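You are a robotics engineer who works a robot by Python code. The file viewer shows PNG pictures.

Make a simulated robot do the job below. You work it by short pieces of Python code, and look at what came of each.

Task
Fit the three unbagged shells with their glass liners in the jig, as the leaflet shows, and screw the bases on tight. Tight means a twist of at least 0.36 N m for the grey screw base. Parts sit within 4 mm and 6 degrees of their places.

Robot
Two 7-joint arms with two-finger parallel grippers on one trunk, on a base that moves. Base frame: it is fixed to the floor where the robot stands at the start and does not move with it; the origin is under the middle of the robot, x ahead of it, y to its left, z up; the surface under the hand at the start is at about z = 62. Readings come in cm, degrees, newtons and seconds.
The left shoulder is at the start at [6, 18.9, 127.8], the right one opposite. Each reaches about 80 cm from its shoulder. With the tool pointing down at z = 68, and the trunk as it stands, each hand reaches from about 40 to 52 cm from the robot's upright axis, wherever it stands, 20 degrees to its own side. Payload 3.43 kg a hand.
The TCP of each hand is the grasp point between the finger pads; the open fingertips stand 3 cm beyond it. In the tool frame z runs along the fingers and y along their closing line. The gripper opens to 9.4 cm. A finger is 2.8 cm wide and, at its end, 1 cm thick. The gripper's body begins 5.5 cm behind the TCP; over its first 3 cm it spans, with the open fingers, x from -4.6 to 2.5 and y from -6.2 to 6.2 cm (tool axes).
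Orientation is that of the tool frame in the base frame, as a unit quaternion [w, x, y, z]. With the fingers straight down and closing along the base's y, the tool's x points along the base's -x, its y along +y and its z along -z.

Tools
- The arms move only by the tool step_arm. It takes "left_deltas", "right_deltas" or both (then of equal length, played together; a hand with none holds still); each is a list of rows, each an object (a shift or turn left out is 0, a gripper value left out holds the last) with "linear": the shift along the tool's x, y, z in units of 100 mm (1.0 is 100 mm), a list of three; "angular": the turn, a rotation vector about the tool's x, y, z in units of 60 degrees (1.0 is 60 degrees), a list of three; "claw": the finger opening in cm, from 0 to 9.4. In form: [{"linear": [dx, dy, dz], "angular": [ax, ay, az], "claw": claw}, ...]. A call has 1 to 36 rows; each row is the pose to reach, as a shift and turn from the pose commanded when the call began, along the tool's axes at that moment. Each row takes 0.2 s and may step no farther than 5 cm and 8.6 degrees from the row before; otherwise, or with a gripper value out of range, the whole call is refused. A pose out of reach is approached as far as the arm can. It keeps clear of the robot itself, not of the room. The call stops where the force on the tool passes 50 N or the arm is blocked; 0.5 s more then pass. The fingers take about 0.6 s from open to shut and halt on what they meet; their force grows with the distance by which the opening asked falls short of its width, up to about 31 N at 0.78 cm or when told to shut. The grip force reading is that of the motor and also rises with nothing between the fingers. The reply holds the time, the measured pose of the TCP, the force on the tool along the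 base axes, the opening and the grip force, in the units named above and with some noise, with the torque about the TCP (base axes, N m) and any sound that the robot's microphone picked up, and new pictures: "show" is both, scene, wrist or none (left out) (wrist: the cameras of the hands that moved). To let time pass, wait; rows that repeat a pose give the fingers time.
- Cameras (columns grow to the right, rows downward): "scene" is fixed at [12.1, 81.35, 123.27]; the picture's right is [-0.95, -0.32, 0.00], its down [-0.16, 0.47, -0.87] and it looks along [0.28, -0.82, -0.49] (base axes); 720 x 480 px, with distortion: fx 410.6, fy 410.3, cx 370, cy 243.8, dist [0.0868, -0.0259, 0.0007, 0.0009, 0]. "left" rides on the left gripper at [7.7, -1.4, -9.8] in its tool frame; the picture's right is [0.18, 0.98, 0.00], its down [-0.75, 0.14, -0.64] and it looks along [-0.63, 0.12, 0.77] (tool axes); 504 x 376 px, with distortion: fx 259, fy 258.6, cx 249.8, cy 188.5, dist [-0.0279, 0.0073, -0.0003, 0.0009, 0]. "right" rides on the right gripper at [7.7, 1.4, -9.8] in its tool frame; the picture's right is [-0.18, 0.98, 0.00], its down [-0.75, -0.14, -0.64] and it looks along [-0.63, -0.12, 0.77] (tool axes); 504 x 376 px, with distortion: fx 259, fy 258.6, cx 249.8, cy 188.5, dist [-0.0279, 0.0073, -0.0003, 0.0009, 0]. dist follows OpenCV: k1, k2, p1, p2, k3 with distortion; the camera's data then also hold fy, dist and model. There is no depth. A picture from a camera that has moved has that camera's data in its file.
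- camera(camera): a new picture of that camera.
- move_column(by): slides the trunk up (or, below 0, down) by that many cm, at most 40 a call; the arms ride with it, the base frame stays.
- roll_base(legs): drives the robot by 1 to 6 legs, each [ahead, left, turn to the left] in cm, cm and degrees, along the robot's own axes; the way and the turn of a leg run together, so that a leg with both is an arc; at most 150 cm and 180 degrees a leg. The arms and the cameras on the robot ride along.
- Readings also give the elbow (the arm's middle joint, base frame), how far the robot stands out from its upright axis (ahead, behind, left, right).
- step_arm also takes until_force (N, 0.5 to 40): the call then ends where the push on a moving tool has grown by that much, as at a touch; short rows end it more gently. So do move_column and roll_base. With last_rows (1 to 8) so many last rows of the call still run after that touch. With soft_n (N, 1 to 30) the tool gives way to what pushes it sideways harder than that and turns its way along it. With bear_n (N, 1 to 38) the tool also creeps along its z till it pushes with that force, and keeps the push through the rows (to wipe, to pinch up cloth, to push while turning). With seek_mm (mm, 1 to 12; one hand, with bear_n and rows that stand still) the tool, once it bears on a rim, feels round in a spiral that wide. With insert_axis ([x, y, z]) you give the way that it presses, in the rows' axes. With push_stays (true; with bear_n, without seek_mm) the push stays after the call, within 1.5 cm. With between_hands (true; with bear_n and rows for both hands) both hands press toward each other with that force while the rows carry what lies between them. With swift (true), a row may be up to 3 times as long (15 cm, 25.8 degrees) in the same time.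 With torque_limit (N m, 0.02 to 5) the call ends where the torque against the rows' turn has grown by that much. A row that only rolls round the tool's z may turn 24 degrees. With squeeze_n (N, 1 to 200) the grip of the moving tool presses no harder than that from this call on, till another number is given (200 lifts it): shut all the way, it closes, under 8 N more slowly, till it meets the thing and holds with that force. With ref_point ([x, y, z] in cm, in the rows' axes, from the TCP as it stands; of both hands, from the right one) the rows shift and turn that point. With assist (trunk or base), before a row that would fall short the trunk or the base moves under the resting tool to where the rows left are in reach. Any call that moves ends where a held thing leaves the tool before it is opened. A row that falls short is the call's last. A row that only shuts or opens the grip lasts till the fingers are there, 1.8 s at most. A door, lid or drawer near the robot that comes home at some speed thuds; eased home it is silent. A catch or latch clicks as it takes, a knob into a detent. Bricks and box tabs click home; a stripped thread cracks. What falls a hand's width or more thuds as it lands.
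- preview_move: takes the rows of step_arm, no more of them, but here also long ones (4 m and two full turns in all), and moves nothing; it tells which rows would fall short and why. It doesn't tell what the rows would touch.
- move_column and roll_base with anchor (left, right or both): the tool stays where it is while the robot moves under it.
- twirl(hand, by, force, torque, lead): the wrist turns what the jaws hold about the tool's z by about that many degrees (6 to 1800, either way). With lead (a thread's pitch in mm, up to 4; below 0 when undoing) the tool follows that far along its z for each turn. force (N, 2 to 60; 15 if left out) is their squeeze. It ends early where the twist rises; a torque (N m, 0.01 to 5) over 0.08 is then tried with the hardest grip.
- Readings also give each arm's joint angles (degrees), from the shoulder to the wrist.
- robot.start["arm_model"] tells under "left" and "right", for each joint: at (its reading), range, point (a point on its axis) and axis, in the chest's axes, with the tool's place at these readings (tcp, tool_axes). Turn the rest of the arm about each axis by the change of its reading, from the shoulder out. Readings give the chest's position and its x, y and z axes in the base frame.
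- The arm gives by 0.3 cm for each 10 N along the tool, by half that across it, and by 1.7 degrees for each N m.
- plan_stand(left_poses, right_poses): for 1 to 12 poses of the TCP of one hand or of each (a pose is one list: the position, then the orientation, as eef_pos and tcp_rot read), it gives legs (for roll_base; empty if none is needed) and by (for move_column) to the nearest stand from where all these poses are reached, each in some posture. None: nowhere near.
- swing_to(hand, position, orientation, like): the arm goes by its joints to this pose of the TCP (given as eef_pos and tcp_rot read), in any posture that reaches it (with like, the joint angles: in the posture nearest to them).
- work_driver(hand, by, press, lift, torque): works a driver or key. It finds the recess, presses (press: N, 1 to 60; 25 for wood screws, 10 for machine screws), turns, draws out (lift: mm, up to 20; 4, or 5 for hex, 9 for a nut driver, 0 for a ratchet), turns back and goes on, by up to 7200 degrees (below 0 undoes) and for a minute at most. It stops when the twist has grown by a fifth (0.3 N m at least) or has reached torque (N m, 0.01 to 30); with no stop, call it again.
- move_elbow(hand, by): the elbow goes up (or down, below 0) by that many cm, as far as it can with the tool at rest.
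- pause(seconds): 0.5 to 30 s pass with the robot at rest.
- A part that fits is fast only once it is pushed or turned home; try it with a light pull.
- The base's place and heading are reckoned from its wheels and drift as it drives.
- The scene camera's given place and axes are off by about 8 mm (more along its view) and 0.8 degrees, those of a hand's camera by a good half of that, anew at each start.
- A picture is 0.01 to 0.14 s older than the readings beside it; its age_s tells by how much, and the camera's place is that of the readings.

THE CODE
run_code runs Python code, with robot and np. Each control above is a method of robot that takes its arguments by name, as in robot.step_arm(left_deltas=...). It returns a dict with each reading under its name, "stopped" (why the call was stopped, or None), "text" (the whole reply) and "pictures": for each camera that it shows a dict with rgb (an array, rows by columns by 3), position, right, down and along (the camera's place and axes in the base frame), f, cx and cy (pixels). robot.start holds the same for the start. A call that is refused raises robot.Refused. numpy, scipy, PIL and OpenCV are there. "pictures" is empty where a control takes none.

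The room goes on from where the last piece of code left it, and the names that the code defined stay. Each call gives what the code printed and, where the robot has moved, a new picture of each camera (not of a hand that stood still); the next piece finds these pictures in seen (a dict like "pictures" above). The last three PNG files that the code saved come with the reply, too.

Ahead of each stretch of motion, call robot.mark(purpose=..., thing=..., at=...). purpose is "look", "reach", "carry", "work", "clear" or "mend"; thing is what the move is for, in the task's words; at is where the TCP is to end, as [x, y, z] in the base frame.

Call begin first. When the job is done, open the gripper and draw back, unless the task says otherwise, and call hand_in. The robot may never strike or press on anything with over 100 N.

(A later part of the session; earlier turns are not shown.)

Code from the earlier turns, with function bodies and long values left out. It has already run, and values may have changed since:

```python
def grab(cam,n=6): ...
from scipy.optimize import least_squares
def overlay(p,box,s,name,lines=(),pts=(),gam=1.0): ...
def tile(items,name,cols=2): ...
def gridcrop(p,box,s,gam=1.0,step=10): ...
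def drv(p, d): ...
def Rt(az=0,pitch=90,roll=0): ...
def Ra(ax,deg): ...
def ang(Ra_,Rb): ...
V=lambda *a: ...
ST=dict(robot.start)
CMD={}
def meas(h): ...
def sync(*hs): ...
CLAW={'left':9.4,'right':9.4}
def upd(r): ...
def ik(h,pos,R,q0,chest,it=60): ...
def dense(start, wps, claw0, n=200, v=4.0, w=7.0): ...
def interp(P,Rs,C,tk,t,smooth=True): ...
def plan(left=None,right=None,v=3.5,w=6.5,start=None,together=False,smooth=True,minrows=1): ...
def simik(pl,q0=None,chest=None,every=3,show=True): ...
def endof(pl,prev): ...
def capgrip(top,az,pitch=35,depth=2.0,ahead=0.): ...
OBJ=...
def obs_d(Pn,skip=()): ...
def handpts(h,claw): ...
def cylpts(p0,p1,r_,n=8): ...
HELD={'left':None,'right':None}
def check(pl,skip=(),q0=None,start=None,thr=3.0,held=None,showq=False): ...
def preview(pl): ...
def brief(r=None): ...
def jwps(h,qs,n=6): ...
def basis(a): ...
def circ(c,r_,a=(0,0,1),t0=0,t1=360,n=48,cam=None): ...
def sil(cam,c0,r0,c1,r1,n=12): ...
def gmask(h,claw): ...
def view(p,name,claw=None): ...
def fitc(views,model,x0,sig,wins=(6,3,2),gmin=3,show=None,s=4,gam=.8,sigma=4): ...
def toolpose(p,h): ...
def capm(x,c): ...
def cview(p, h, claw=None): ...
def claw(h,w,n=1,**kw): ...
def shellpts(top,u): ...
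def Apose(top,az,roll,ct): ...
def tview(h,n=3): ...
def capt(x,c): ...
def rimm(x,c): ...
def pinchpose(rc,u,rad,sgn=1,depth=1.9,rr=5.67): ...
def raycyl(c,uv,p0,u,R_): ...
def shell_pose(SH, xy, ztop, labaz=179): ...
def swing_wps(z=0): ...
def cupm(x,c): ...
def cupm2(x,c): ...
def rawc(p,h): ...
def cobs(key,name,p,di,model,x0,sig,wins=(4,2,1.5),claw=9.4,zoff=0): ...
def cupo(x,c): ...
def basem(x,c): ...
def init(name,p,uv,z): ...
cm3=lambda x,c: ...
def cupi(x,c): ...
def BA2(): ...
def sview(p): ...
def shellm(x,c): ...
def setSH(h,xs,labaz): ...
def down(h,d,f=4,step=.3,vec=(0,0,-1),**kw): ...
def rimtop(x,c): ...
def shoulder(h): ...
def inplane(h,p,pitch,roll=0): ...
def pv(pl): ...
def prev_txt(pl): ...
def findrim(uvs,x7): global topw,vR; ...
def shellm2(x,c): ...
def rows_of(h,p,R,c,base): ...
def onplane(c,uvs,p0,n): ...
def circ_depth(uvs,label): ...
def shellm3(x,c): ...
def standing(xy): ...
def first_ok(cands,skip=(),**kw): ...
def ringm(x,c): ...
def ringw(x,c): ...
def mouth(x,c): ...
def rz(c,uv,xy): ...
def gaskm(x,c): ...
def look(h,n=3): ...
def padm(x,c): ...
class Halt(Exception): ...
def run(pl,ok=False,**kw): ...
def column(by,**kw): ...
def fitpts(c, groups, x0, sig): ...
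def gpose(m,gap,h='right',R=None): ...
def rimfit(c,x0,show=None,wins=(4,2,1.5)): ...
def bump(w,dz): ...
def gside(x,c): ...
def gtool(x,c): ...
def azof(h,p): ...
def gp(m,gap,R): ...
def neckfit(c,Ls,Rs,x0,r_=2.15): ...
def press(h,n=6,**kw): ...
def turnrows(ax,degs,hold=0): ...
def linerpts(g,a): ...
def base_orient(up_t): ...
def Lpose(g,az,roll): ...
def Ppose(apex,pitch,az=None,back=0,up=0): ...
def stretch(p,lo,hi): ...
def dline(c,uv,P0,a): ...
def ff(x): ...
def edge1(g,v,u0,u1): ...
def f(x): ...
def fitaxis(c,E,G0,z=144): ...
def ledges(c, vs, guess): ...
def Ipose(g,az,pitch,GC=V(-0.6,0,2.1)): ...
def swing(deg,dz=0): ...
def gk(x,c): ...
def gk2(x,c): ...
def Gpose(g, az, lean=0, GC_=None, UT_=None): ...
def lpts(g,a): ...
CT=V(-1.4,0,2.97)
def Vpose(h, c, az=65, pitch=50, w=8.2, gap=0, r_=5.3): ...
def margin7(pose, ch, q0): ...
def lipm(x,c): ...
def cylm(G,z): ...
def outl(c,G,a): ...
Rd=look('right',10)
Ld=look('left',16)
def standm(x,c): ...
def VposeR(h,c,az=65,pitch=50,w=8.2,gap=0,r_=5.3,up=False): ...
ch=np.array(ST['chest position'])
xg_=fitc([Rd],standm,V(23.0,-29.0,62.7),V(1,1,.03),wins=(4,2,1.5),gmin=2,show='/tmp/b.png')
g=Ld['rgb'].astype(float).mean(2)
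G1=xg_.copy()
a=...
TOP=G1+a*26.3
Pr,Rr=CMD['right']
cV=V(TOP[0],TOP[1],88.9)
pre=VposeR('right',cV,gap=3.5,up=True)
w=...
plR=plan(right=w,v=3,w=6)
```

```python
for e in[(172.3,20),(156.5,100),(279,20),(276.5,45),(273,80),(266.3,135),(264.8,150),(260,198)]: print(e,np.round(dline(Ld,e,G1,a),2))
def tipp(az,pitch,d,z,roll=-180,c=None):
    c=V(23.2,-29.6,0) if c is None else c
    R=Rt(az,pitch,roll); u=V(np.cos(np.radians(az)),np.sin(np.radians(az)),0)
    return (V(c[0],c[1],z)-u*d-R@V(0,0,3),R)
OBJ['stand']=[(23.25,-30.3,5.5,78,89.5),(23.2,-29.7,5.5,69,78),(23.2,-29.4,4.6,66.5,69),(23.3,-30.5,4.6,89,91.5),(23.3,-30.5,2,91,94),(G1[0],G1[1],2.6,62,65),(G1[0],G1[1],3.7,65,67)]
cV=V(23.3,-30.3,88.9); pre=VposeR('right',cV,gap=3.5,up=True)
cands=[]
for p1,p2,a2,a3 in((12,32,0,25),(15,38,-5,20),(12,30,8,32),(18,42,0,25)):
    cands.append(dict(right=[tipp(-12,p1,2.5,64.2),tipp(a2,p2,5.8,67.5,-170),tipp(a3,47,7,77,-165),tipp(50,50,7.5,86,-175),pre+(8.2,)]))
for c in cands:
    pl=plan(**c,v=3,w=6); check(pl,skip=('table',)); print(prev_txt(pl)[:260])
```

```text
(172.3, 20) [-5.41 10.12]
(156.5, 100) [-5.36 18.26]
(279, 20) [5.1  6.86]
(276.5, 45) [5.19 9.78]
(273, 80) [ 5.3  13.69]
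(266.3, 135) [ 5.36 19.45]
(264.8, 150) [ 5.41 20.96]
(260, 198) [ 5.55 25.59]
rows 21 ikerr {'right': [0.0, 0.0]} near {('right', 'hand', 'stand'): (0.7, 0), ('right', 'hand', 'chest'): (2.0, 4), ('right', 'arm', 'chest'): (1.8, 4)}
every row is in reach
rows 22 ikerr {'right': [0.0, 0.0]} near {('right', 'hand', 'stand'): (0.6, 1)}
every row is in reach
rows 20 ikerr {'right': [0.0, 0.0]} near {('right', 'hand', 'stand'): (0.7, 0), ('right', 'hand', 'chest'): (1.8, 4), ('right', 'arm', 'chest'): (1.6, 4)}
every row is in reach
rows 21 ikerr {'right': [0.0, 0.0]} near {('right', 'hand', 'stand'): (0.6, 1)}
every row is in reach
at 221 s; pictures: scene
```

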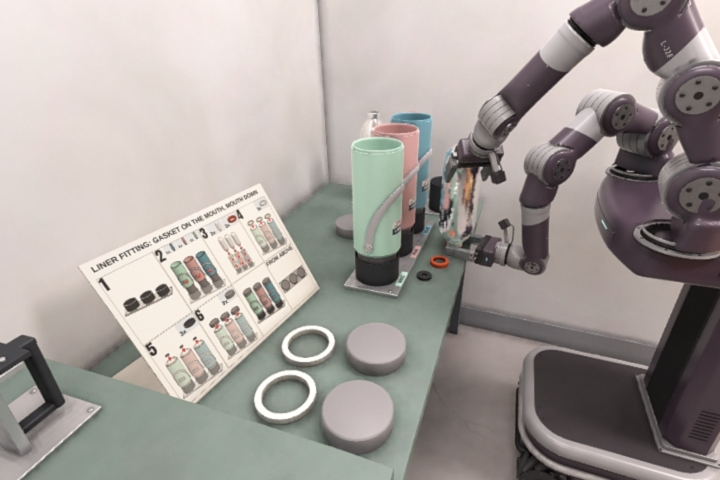

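```python
def clr(pl,h,name):
    out=[]
    for p,R,c in zip(*pl[h]):
        hp=handpts(h,c); Pn=hp[:,:3]@R.T+p; d=obs_d(Pn); out.append(round(float((d[name]-hp[:,3]).min()),1))
    return out
w=[tipp(-12,11,3.0,64.2),tipp(-3,36,6.8,67.5,-170),tipp(22,47,8.2,77,-165),tipp(50,50,8.2,86,-175),pre+(8.2,)]
plR=plan(right=w,v=3,w=6); check(plR,skip=('table',)); t=prev_txt(plR); print(t[:200]); cs=clr(plR,'right','stand'); print(cs); print(clr(plR,'right','table'))
if 'every row' in t and min(cs[3:])>1.4:
    robot.mark(purpose='reach',thing='glass liner (between both hands, near its dome)',at=[float(x) for x in pre[0]])
    r=run(plR)
    Re=look('right',16); Le=look('left',16)
    overlay(Re,(100,0,400,260),4,'/tmp/a.png',outl(Re,G1,V(0,0,1)),gam=.8)
```

```text
rows 21 ikerr {'right': [0.0, 0.0]} near {('right', 'hand', 'stand'): (0.7, 0), ('right', 'hand', 'chest'): (1.7, 3), ('right', 'arm', 'chest'): (1.5, 3)}
every row is in reach
[0.7, 1.0, 1.2, 1.5, 2.0, 1.8, 1.8, 1.7, 1.8, 2.0, 2.5, 2.7, 2.9, 2.9, 2.9, 2.8, 2.7, 2.5, 2.1, 1.8, 1.8]
[0.3, 0.8, 1.3, 1.8, 2.3, 3.1, 4.2, 6.2, 8.7, 11.4, 13.6, 15.5, 17.3, 19.0, 20.6, 21.9, 23.0, 23.9, 24.6, 25.1, 25.3]
t 226.7 stopped None
  left [ 20.41 -18.84  89.67] dcmd [-0.02 -0.06 -0.09] 0.0deg F [0.4, 1.1, -0.7] T [-0.01, 0.01, -0.02] w 8.27 0.1 q [-9, 19, 4, 118, 70, 34, -115]
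  right [ 20.74 -39.53  89.98] dcmd [ 0.09 -0.04 -0.3 ] 0.1deg F [0.1, 0.9, -0.1] T [0.04, 0.0, -0.03] w 8.25 0.1 q [19, 24, 1, 114, -125, -52, -124]
  > right joints allow a turn about the tool's z of: [290.0, -50.0]
  > stops so far: 1
at 227 s; pictures: scene, right, a.png
```

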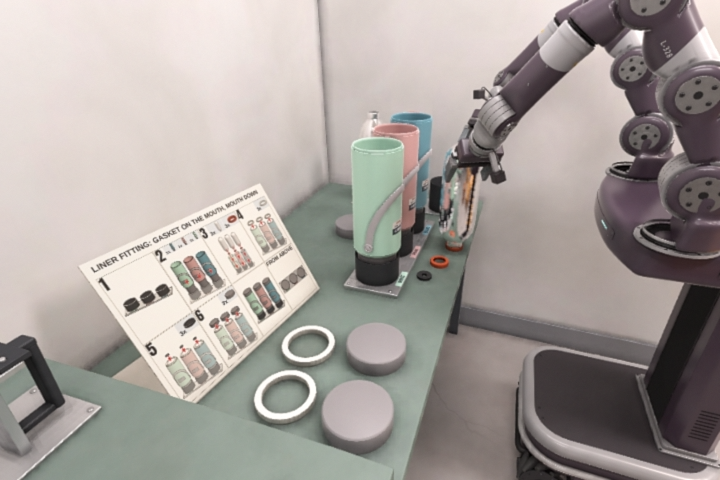

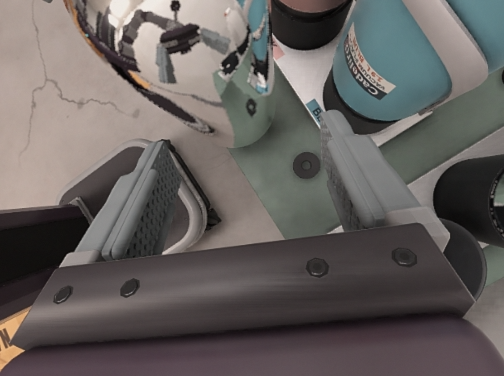

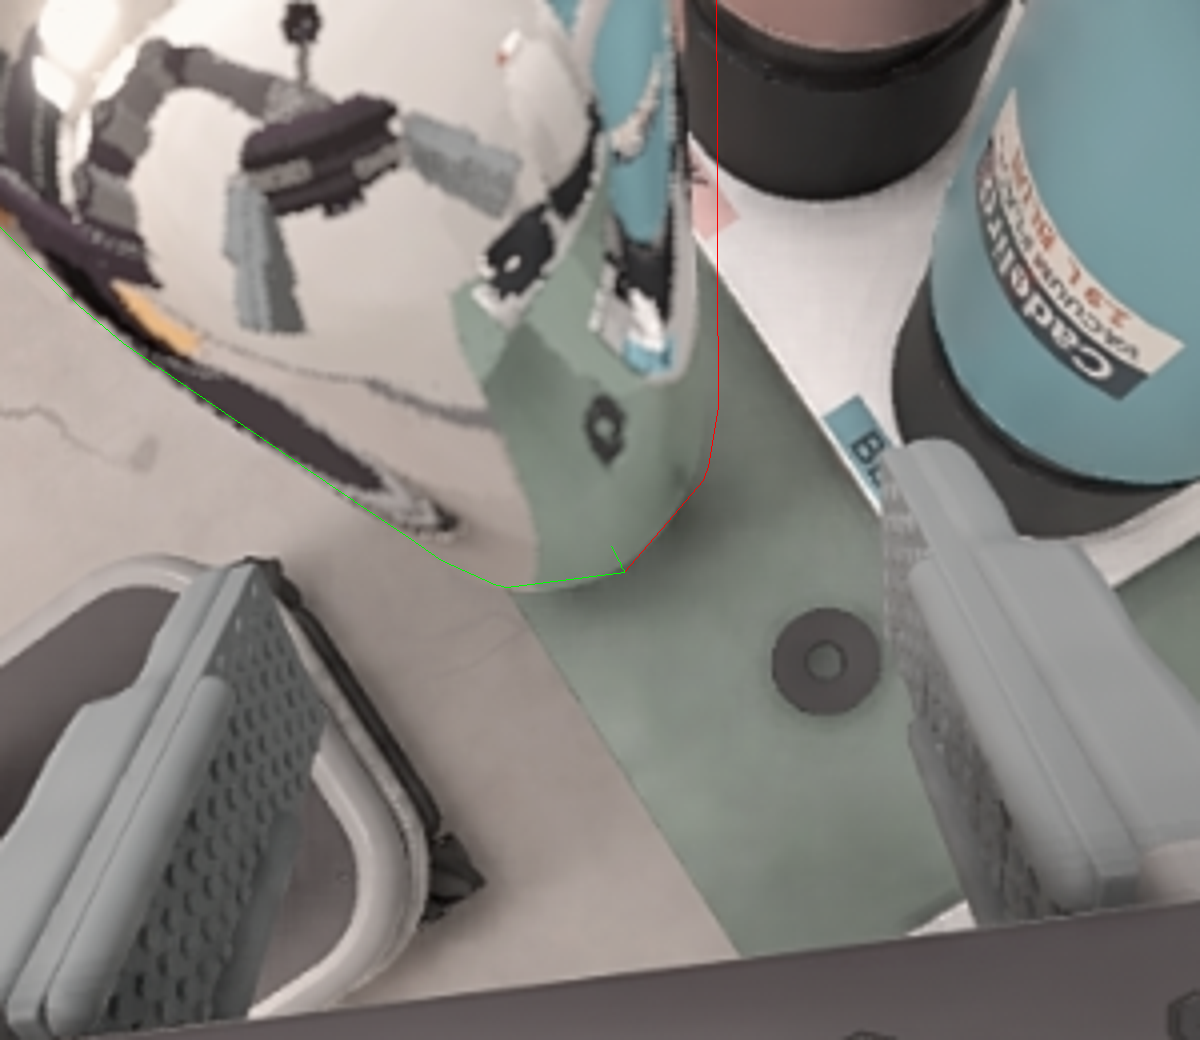

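```python
def standm2(x,c):
    G=V(x[0],x[1],62.7); a=V(x[2],x[3],89)-G; a/=np.linalg.norm(a)
    return sil(c,G+a*9.5,5.38,G+a*25,5.38,36)
xs=fitc([Re,Le],standm2,np.array([23.0,-29.3,22.9,-29.6]),np.array([.3,.3,1,1]),wins=(4,2.5,1.5),gmin=2,show='/tmp/a.png')
gridcrop(Re,(50,0,300,170),5,gam=.8).save('/tmp/b.png')
```

```text
fit [ 23.31 -29.34  22.95 -29.51] n 84 med 0.65 px
at 227 s; pictures: a.png, b.png
```

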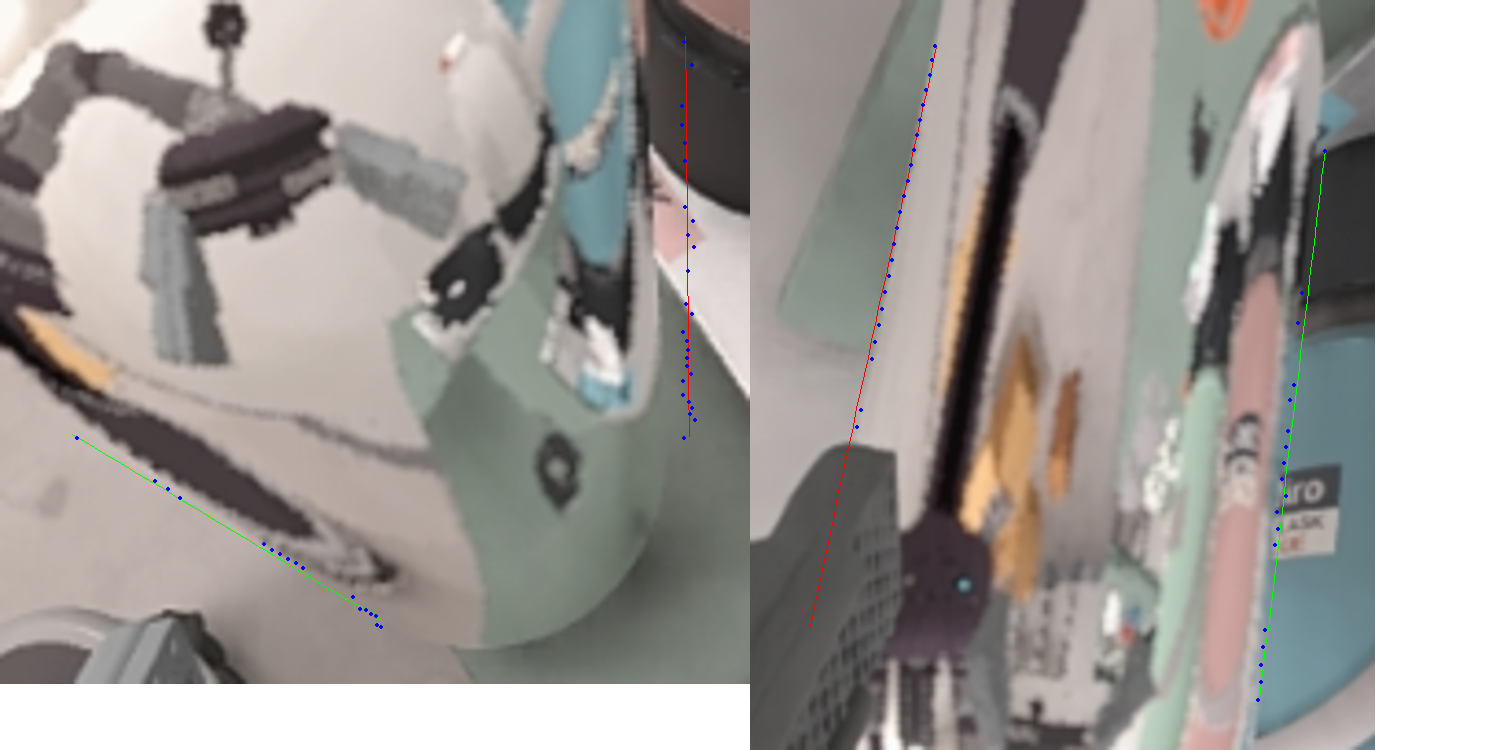

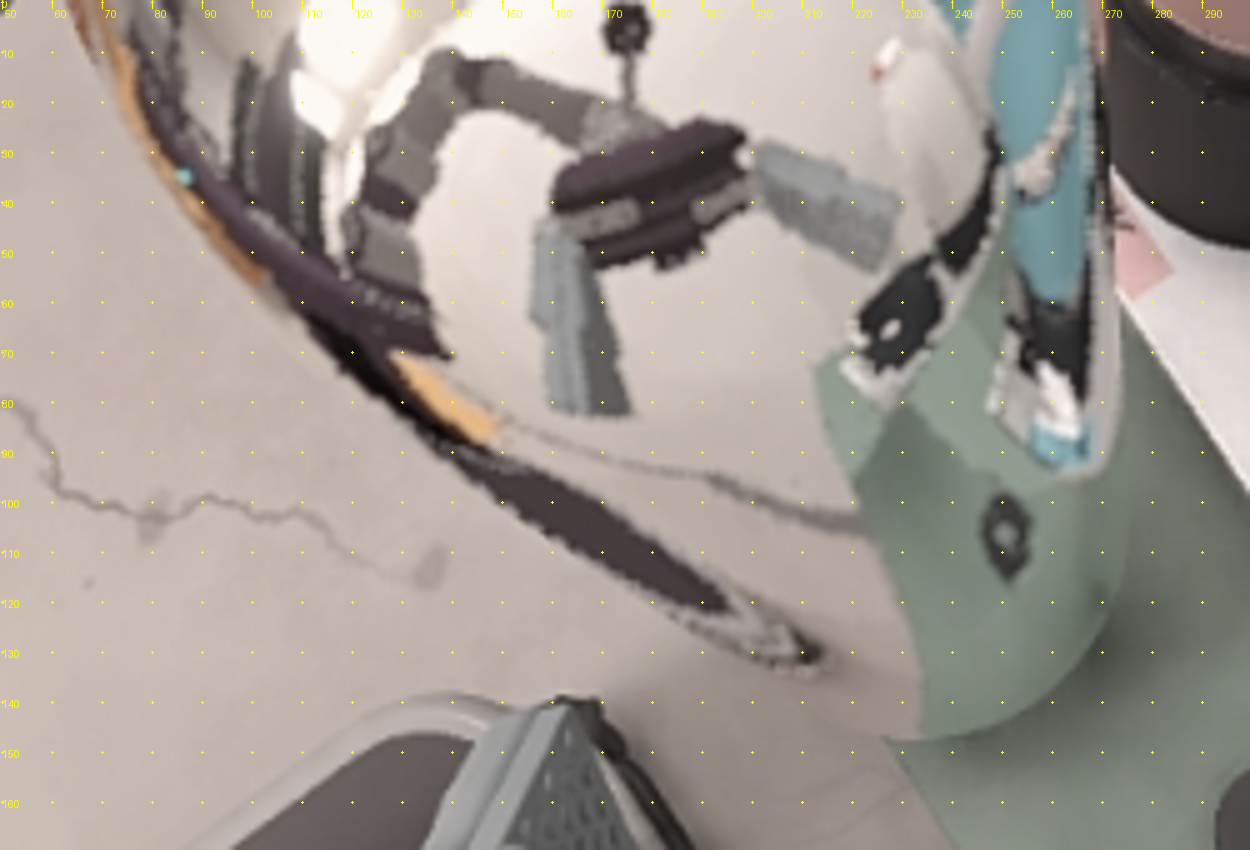

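```python
PR_=[(271.3,15),(272,40),(274.3,75),(275,100),(118,73),(140,91),(165,109),(195,129)]
PL_=[(172.3,20),(166.3,50),(160.5,80),(156.5,100),(276.5,45),(273,80),(266.3,135),(264.8,150),(260,198)]
def f(x):
    G=V(x[0],x[1],62.7); a=V(x[2],x[3],89)-G; a/=np.linalg.norm(a)
    return [(abs(dline(Re,e,G,a)[0])-x[4])/.05 for e in PR_]+[(abs(dline(Le,e,G,a)[0])-x[5])/.05 for e in PL_]+[(x[0]-23.16)/.2,(x[1]+29.1)/.2,(x[4]-5.33)/.06,(x[5]-5.33)/.06]
s=least_squares(f,[23.1,-29.1,23,-29.5,5.3,5.3]); print(s.x.round(2),s.fun.round(1))
G=V(s.x[0],s.x[1],62.7); a=V(s.x[2],s.x[3],89)-G; a/=np.linalg.norm(a)
print([round(dline(Re,e,G,a)[1],1) for e in PR_])
for e in[(200,242.5),(165,222),(243,229),(255,212)]: print(e,np.round(dline(Le,e,G,a),2))
Se=sview(grab('scene',16)); overlay(Se,(420,130,500,260),8,'/tmp/b.png',outl(Se,G,a)+[circ(G,2.5)],gam=.8)
print(CMD['left'][0],meas('left')[0])
```

```text
[ 22.89 -29.16  22.93 -29.22   5.09   5.17] [-0.3 -0.8  0.5 -0.1 -2.7 -0.3  0.6 -0.3  0.3  0.2 -0.2 -0.1  0.2  0.5 -1.3 -1.1 -0.7 -1.4 -0.3 -4.  -2.7]
[np.float64(23.9), np.float64(21.2), np.float64(15.6), np.float64(8.7), np.float64(26.6), np.float64(24.4), np.float64(20.8), np.float64(13.9)]
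(200, 242.5) [ 0.41 30.27]
(165, 222) [-2.73 28.89]
(243, 229) [ 3.95 28.72]
(255, 212) [ 4.83 27.14]
[ 20.43 -18.78  89.76] [ 20.41 -18.84  89.67]
at 227 s; pictures: b.png
```

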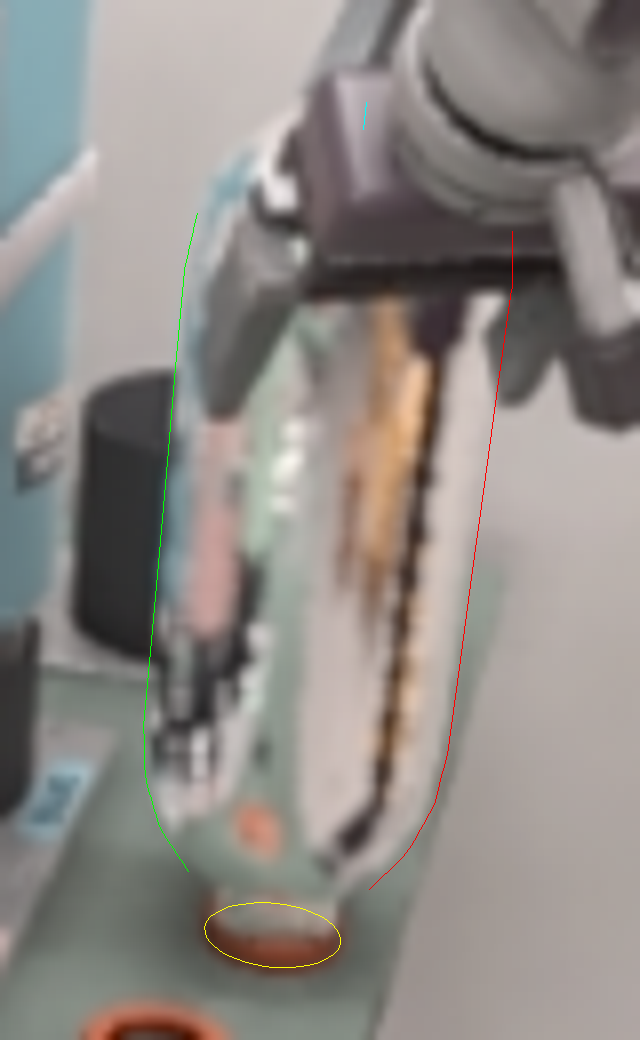

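```python
RL=5.15
cV=V(22.95,-29.2,89.5)
OBJ['stand']=[(cV[0],cV[1],5.15,69,89),(cV[0],cV[1],4.6,66.5,69),(cV[0],cV[1],4.5,89,91.3),(cV[0],cV[1],2,91,94),(cV[0],cV[1],2.6,62,65),(cV[0],cV[1],3.7,65,67)]
def two(c,gap=0,pitch=60,w=7.2,yaw=0,r_=5.02,az=68):
    out={}
    for h in('left','right'):
        p,R=VposeR(h,V(0,0,0),az,pitch,w,gap,r_,up=(h=='right')); Z=Ra('z',yaw); out[h]=(Z@p+np.array(c,float),Z@R,w)
    return out
T_=two(cV,.5); mid=two(cV,2.2,55,7.6)
pl=plan(left=[mid['left'],T_['left']],right=[mid['right'],T_['right']],v=1.2,w=3,together=True); q=check(pl,showq=20); print(prev_txt(pl)[:300])
e=endof(pl,CMD); ch=np.array(ST['chest position'])
for nm,c,dz,yaw in(('up',(23,-29,127),40,0),('blue hi',(39,-36.4,127),44,-10),('blue lo',(39,-36.4,98.7),44,-10),('blue lo2',(39,-36.4,98.7),16,-10),('pink hi',(39.3,-21.5,127),44,0),('pink lo',(39.3,-21.5,98.7),44,0),('mint hi',(39.6,-6.6,127),44,12),('mint lo',(39.6,-6.6,98.7),44,12)):
    T2=two(c,yaw=yaw); s=nm
    for h in T2:
        qq,ep,er=ik(h,*T2[h][:2],q[h],ch+V(0,0,dz),80); s+=' | %s %.1f %.1f'%(qq.round(0).astype(int),ep,er)
    print(s)
print(ST['trunk travel left (down, up)'])
```

```text
left 0 [ 20. -19.  90.] [ -10.   20.    3.  117.   68.   34. -112.] 0.0 0.0
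right 0 [ 21. -39.  90.] [  19.   24.    0.  114. -126.  -52. -123.] 0.0 0.0
left 5 [ 21. -23.  91.] [-18.  25.  -3. 110.  41.  35. -81.] 0.0 0.0
right 5 [ 21. -35.  91.] [   9.   22.   -2.  113. -139.  -48. -106.] 0.0 0.0
rows 6 ikerr {'left': [0.0, 0.0], 'right': [0.0, 0.0]} near {('left', 'hand', 'stand'): (0.6, 5), ('right', 'hand', 'stand'): (0.6, 5)}
every row is in reach
up | [-19  26  -1 111  45  32 -86] 0.0 0.0 | [   8   24    0  114 -135  -44 -109] 0.0 0.0
blue hi | [-19  73 -20  57  31  55 -73] 0.7 2.7 | [  13   53   -7   78 -143  -52  -93] 0.0 0.0
blue lo | [-19 113 -13  18  31  49 -76] 2.3 2.7 | [  13   90   -3   56 -129  -38 -112] 0.0 0.0
blue lo2 | [-19  74 -20  56  31  55 -73] 0.6 2.7 | [  13   53   -7   78 -143  -52  -93] 0.0 0.0
pink hi | [ -5  57  -8  71  35  51 -83] 0.0 0.0 | [  -3   57   -8   71 -145  -52  -85] 0.0 0.0
pink lo | [ -5  95  -6  47  46  38 -99] 0.0 0.0 | [  -3   95   -6   49 -133  -39 -101] 0.0 0.0
mint hi | [ 10  52  -7  79  37  49 -89] 0.0 0.0 | [ -16   75   -9   34 -151  -68  -72] 0.0 0.0
mint lo | [  10   88   -1   57   53   35 -110] 0.0 0.0 | [ -16  108  -11   23 -147  -49  -82] 2.7 2.6
[-53.7, 45.3]
at 227 s; pictures: scene
```

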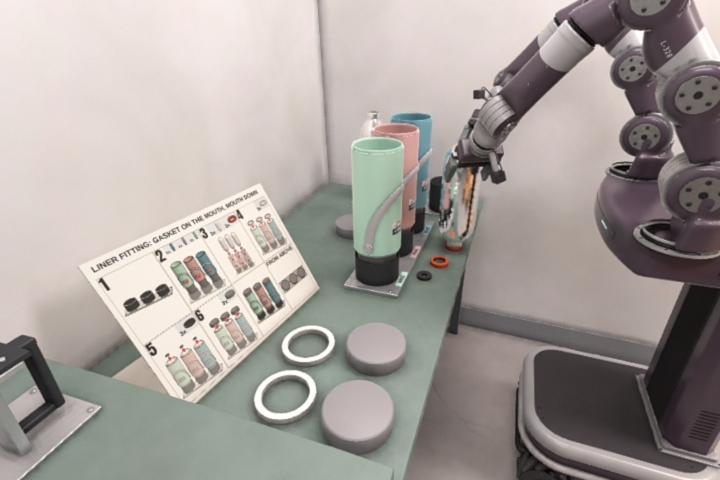

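```python
r=run(pl)
Re=look('right',16); Le=look('left',16)
PROF=[(1.65,2.1),(3.0,3.35),(4.65,4.4),(6.4,4.98),(8.2,5.15),(25.6,5.15),(27.45,4.92),(28.92,4.21),(30.02,3.06),(30.55,1.77)]
G=V(22.95,-29.2,62.7); a=V(0,0,1)
def full(c,G,a): return outl(c,G,a)+[circ(G+a*27.45,4.92,a,-100,100,40,cam=c)]
overlay(Re,(80,0,400,260),4,'/tmp/a.png',full(Re,G,a),gam=.8); overlay(Le,(100,0,400,280),4,'/tmp/b.png',full(Le,G,a),gam=.8)
```

```text
t 228.4 stopped None
  left [ 20.58 -23.13  91.22] dcmd [-0.07 -0.13 -0.15] 0.3deg F [-0.2, 0.2, 0.5] T [0.0, 0.0, -0.04] w 7.17 0.4 q [-18, 24, -3, 110, 42, 35, -82]
  right [ 20.67 -35.39  91.45] dcmd [0.02 0.01 0.08] 0.3deg F [-0.6, 0.1, 0.3] T [-0.05, 0.02, -0.01] w 7.28 0.1 q [9, 21, -2, 114, -139, -48, -105]
  > left joints allow a turn about the tool's z of: [90.0, -250.0]
  > right joints allow a turn about the tool's z of: [270.0, -60.0]
  > stops so far: 1
at 228 s; pictures: scene, right, left, a.png, b.png
```

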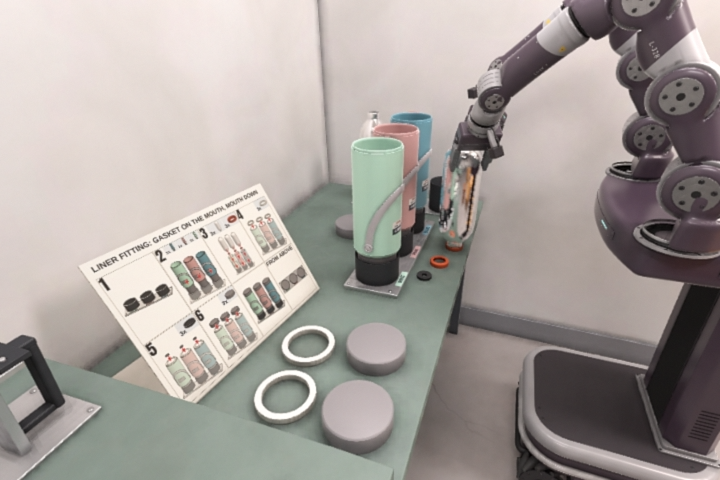

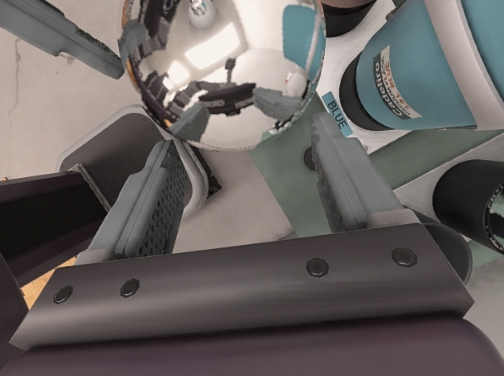

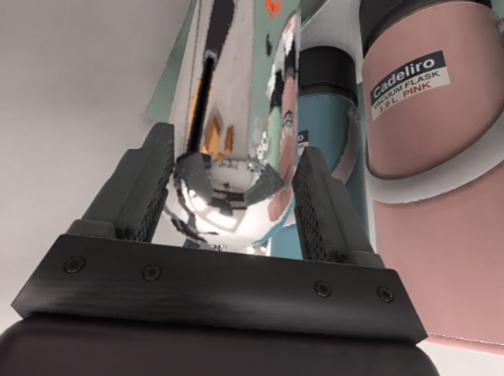

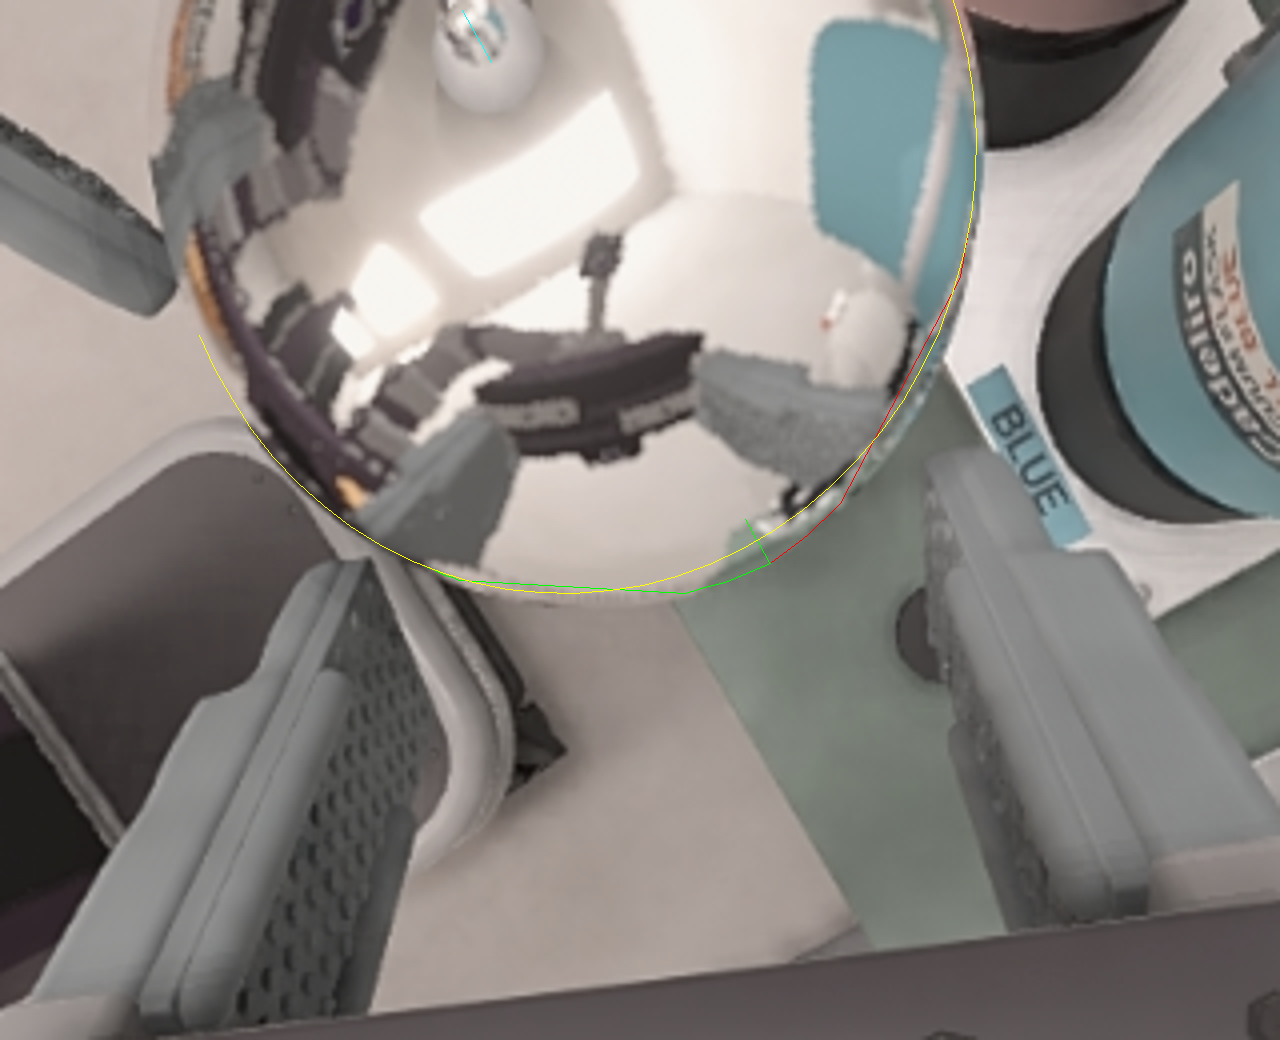

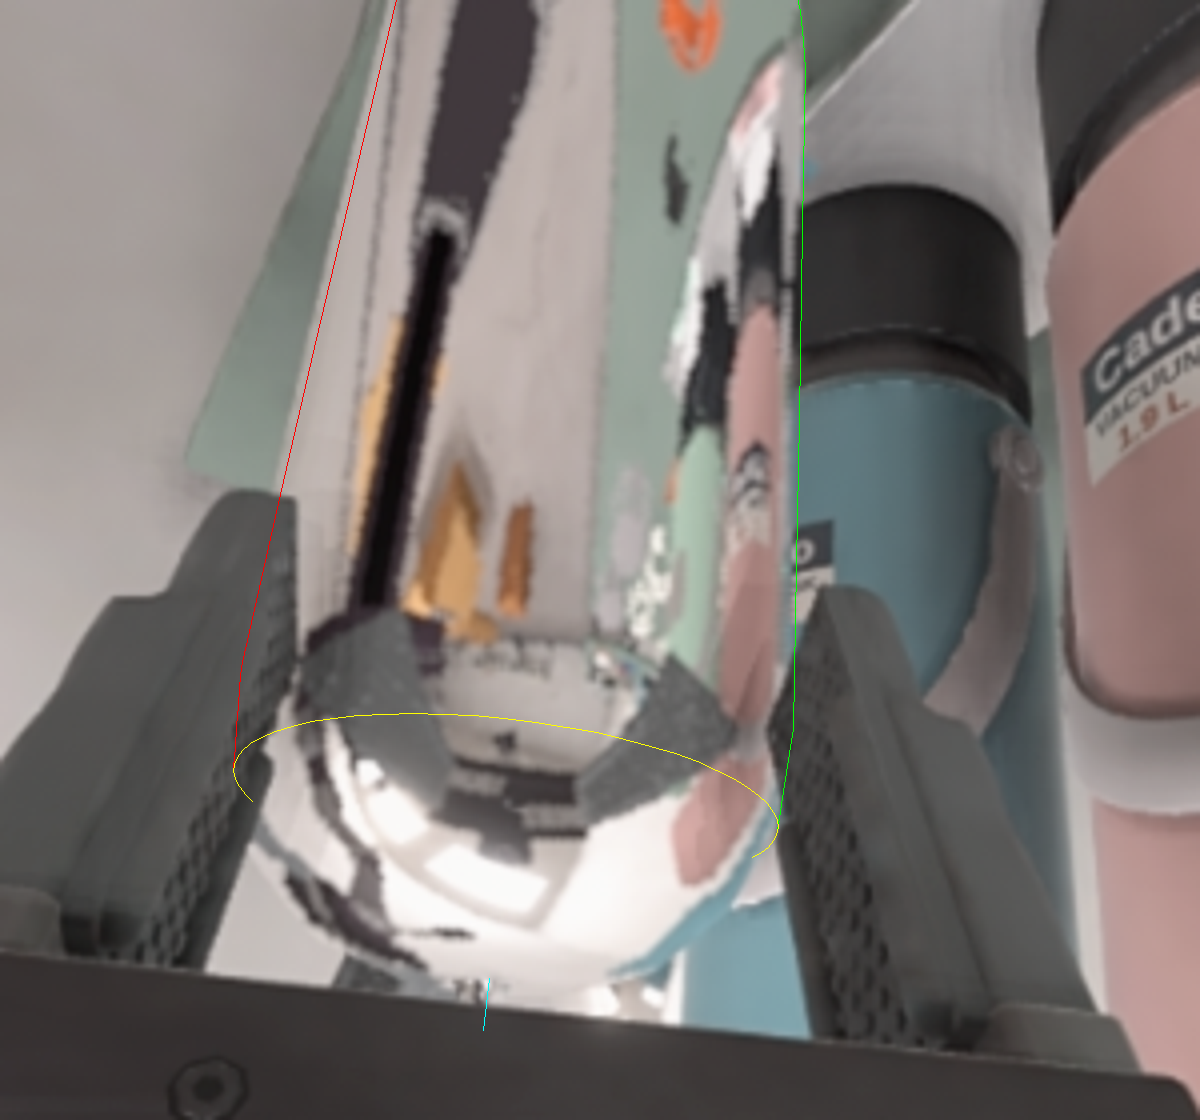

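```python
def both(dps,**kw):
    dps=np.atleast_2d(np.array(dps,float)); n=len(dps)
    return run({h:(CMD[h][0]+dps,np.array([CMD[h][1]]*n),np.full(n,CLAW[h])) for h in('left','right')},**kw)
robot.mark(purpose='reach',thing='glass liner (press it between both hands)',at=[20.6,-29.2,91.4])
r=both(np.zeros((8,3)),between_hands=True,bear_n=16,ok=True)
print(r['text'][-700:])
Rf=look('right',12); Lf=look('left',12)
overlay(Rf,(80,0,400,260),4,'/tmp/a.png',full(Rf,G,a),gam=.8); overlay(Lf,(100,0,400,280),4,'/tmp/b.png',full(Lf,G,a),gam=.8)
```

```text
t 230.2 stopped None
  left [ 20.71 -23.64  91.26] dcmd [ 0.13 -0.51  0.04] 0.9deg F [-1.2, 15.1, 0.0] T [0.3, 0.06, 0.36] w 7.34 5.2 q [-19, 24, -3, 110, 40, 34, -78]
  right [ 20.53 -34.89  91.43] dcmd [-0.14  0.5  -0.02] 1.3deg F [0.9, -15.0, 0.5] T [-0.29, 0.13, -0.46] w 7.37 7.7 q [7, 21, -2, 114, -140, -46, -103]
  > left_mean force: [-1.3, 12.13, 0.03]
  > right_mean force: [0.54, -11.87, -0.2]
  > left joints allow a turn about the tool's z of: [90.0, -250.0]
  > right joints allow a turn about the tool's z of: [270.0, -70.0]
  > stops so far: 1
 91.43]
right_tcp_rot: [-0.137, 0.807, 0.535, 0.21]
right_wrist_force: [0.9, -15.0, 0.5]
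right_mean force: [0.54, -11.87, -0.2]
right_torque: [-0.29, 0.13, -0.46]
right_width: 7.37
right_grasp_force: 7.7
right_joint angles: [7.3, 20.8, -2.1, 113.9, -139.8, -46.4, -102.7]
right_elbow: [-5.55, -41.0, 125.03]
left joints allow a turn about the tool's z of: [90.0, -250.0]
right joints allow a turn about the tool's z of: [270.0, -70.0]
trunk travel left (down, up): [-53.7, 45.3]
robot x, y, heading: [-25.71, -20.13, -0.3]
stands out: [51.4, 26.3, 27.2, 29.6]
chest position: [-25.21, -20.49, 96.38]
chest axes: [[1.0, -0.0035, -0.0017], [0.0035, 1.0, 0.0005], [0.0017, -0.0005, 1.0]]
stops so far: 1
at 230 s; pictures: scene, right, left, a.png, b.png
```

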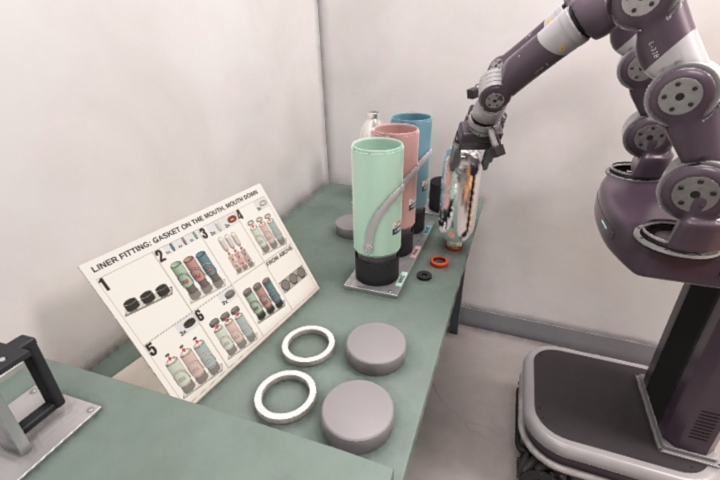

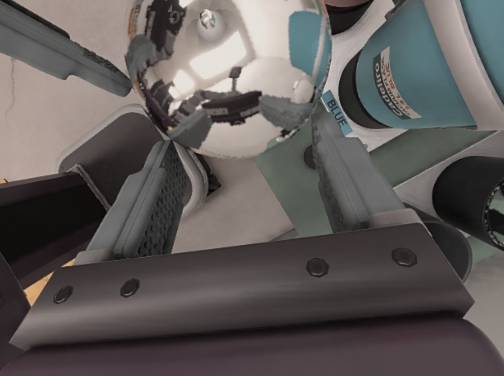

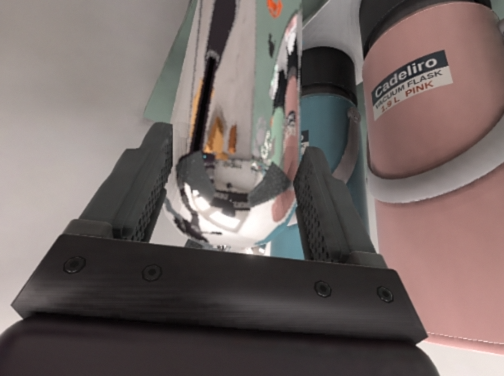

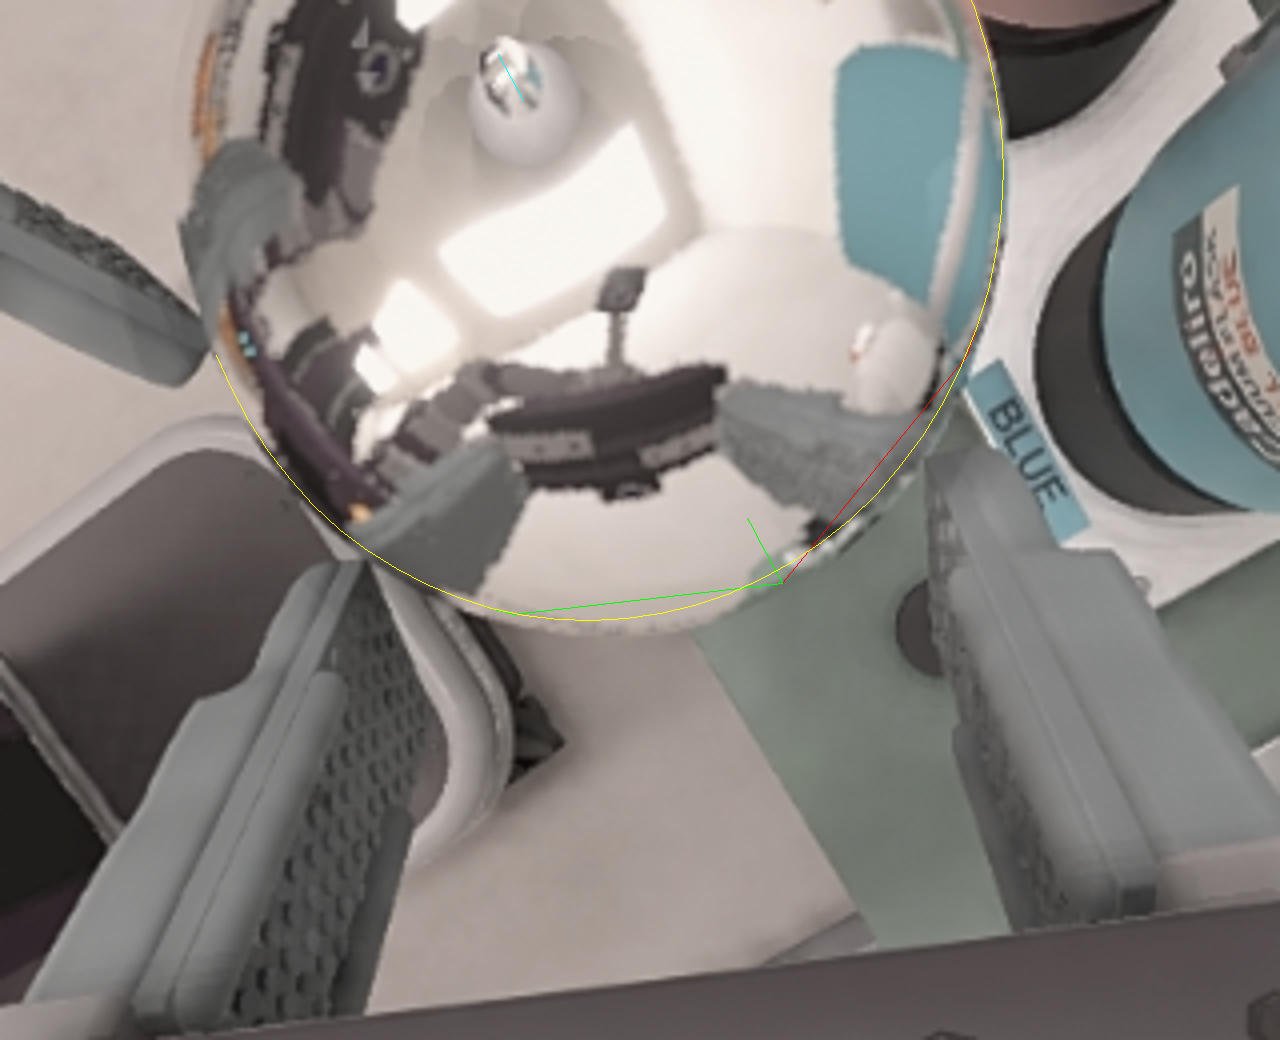

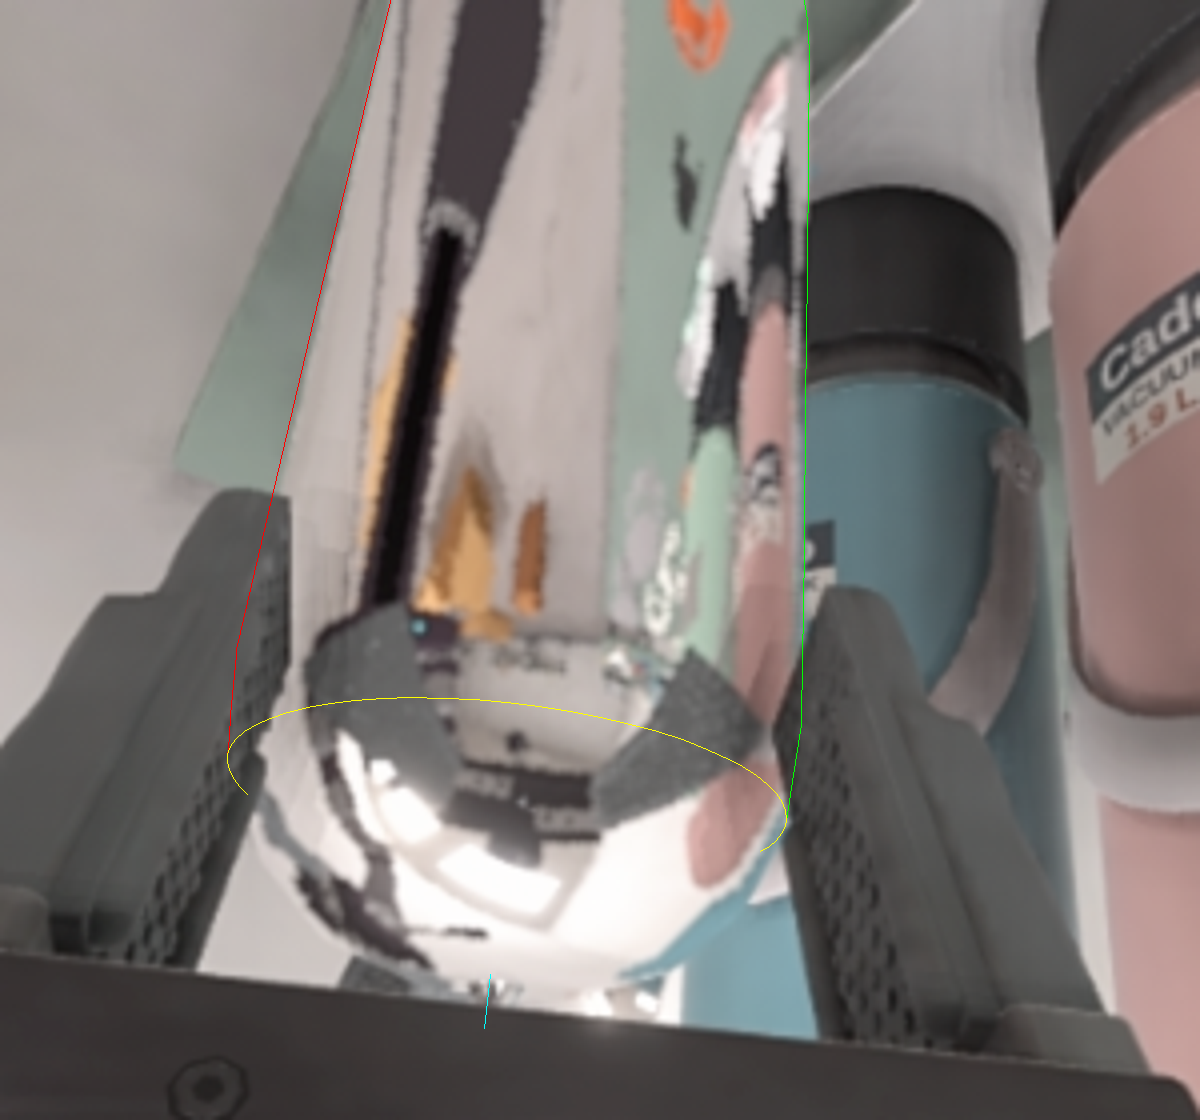

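```python
robot.mark(purpose='carry',thing='glass liner into the pink shell',at=[37.0,-21.5,100.6])
r=both([[0,0,z] for z in(0,.1,.35,.65,.8,.8,.8,.8,.8)],between_hands=True,bear_n=20,ok=True)
Rg=look('right',12); Lg=look('left',12)
tile([gridcrop(Lf,(160,130,310,260),5.5),gridcrop(Lg,(160,130,310,260),5.5)],'/tmp/a.png',2)
Sg=sview(grab('scene',12)); tile([gridcrop(Se,(430,215,480,265),12),gridcrop(Sg,(430,215,480,265),12)],'/tmp/b.png',2)
```

```text
t 232.2 stopped None
  left [ 20.53 -23.52  92.04] dcmd [-0.18  0.12 -0.02] 0.7deg F [0.6, 19.6, -2.7] T [0.47, 0.01, 0.61] w 7.41 7.0 q [-20, 23, -3, 110, 38, 35, -76]
  right [ 20.67 -34.78  92.33] dcmd [0.14 0.11 0.1 ] 0.5deg F [-0.1, -19.9, -0.9] T [-0.4, 0.05, -0.56] w 7.34 7.3 q [7, 20, -3, 114, -141, -47, -101]
  > left_mean force: [-0.22, 19.71, -3.2]
  > right_mean force: [-0.34, -19.91, -1.17]
  > left joints allow a turn about the tool's z of: [90.0, -250.0]
  > right joints allow a turn about the tool's z of: [270.0, -70.0]
  > stops so far: 1
at 232 s; pictures: scene, right, left, a.png, b.png
```

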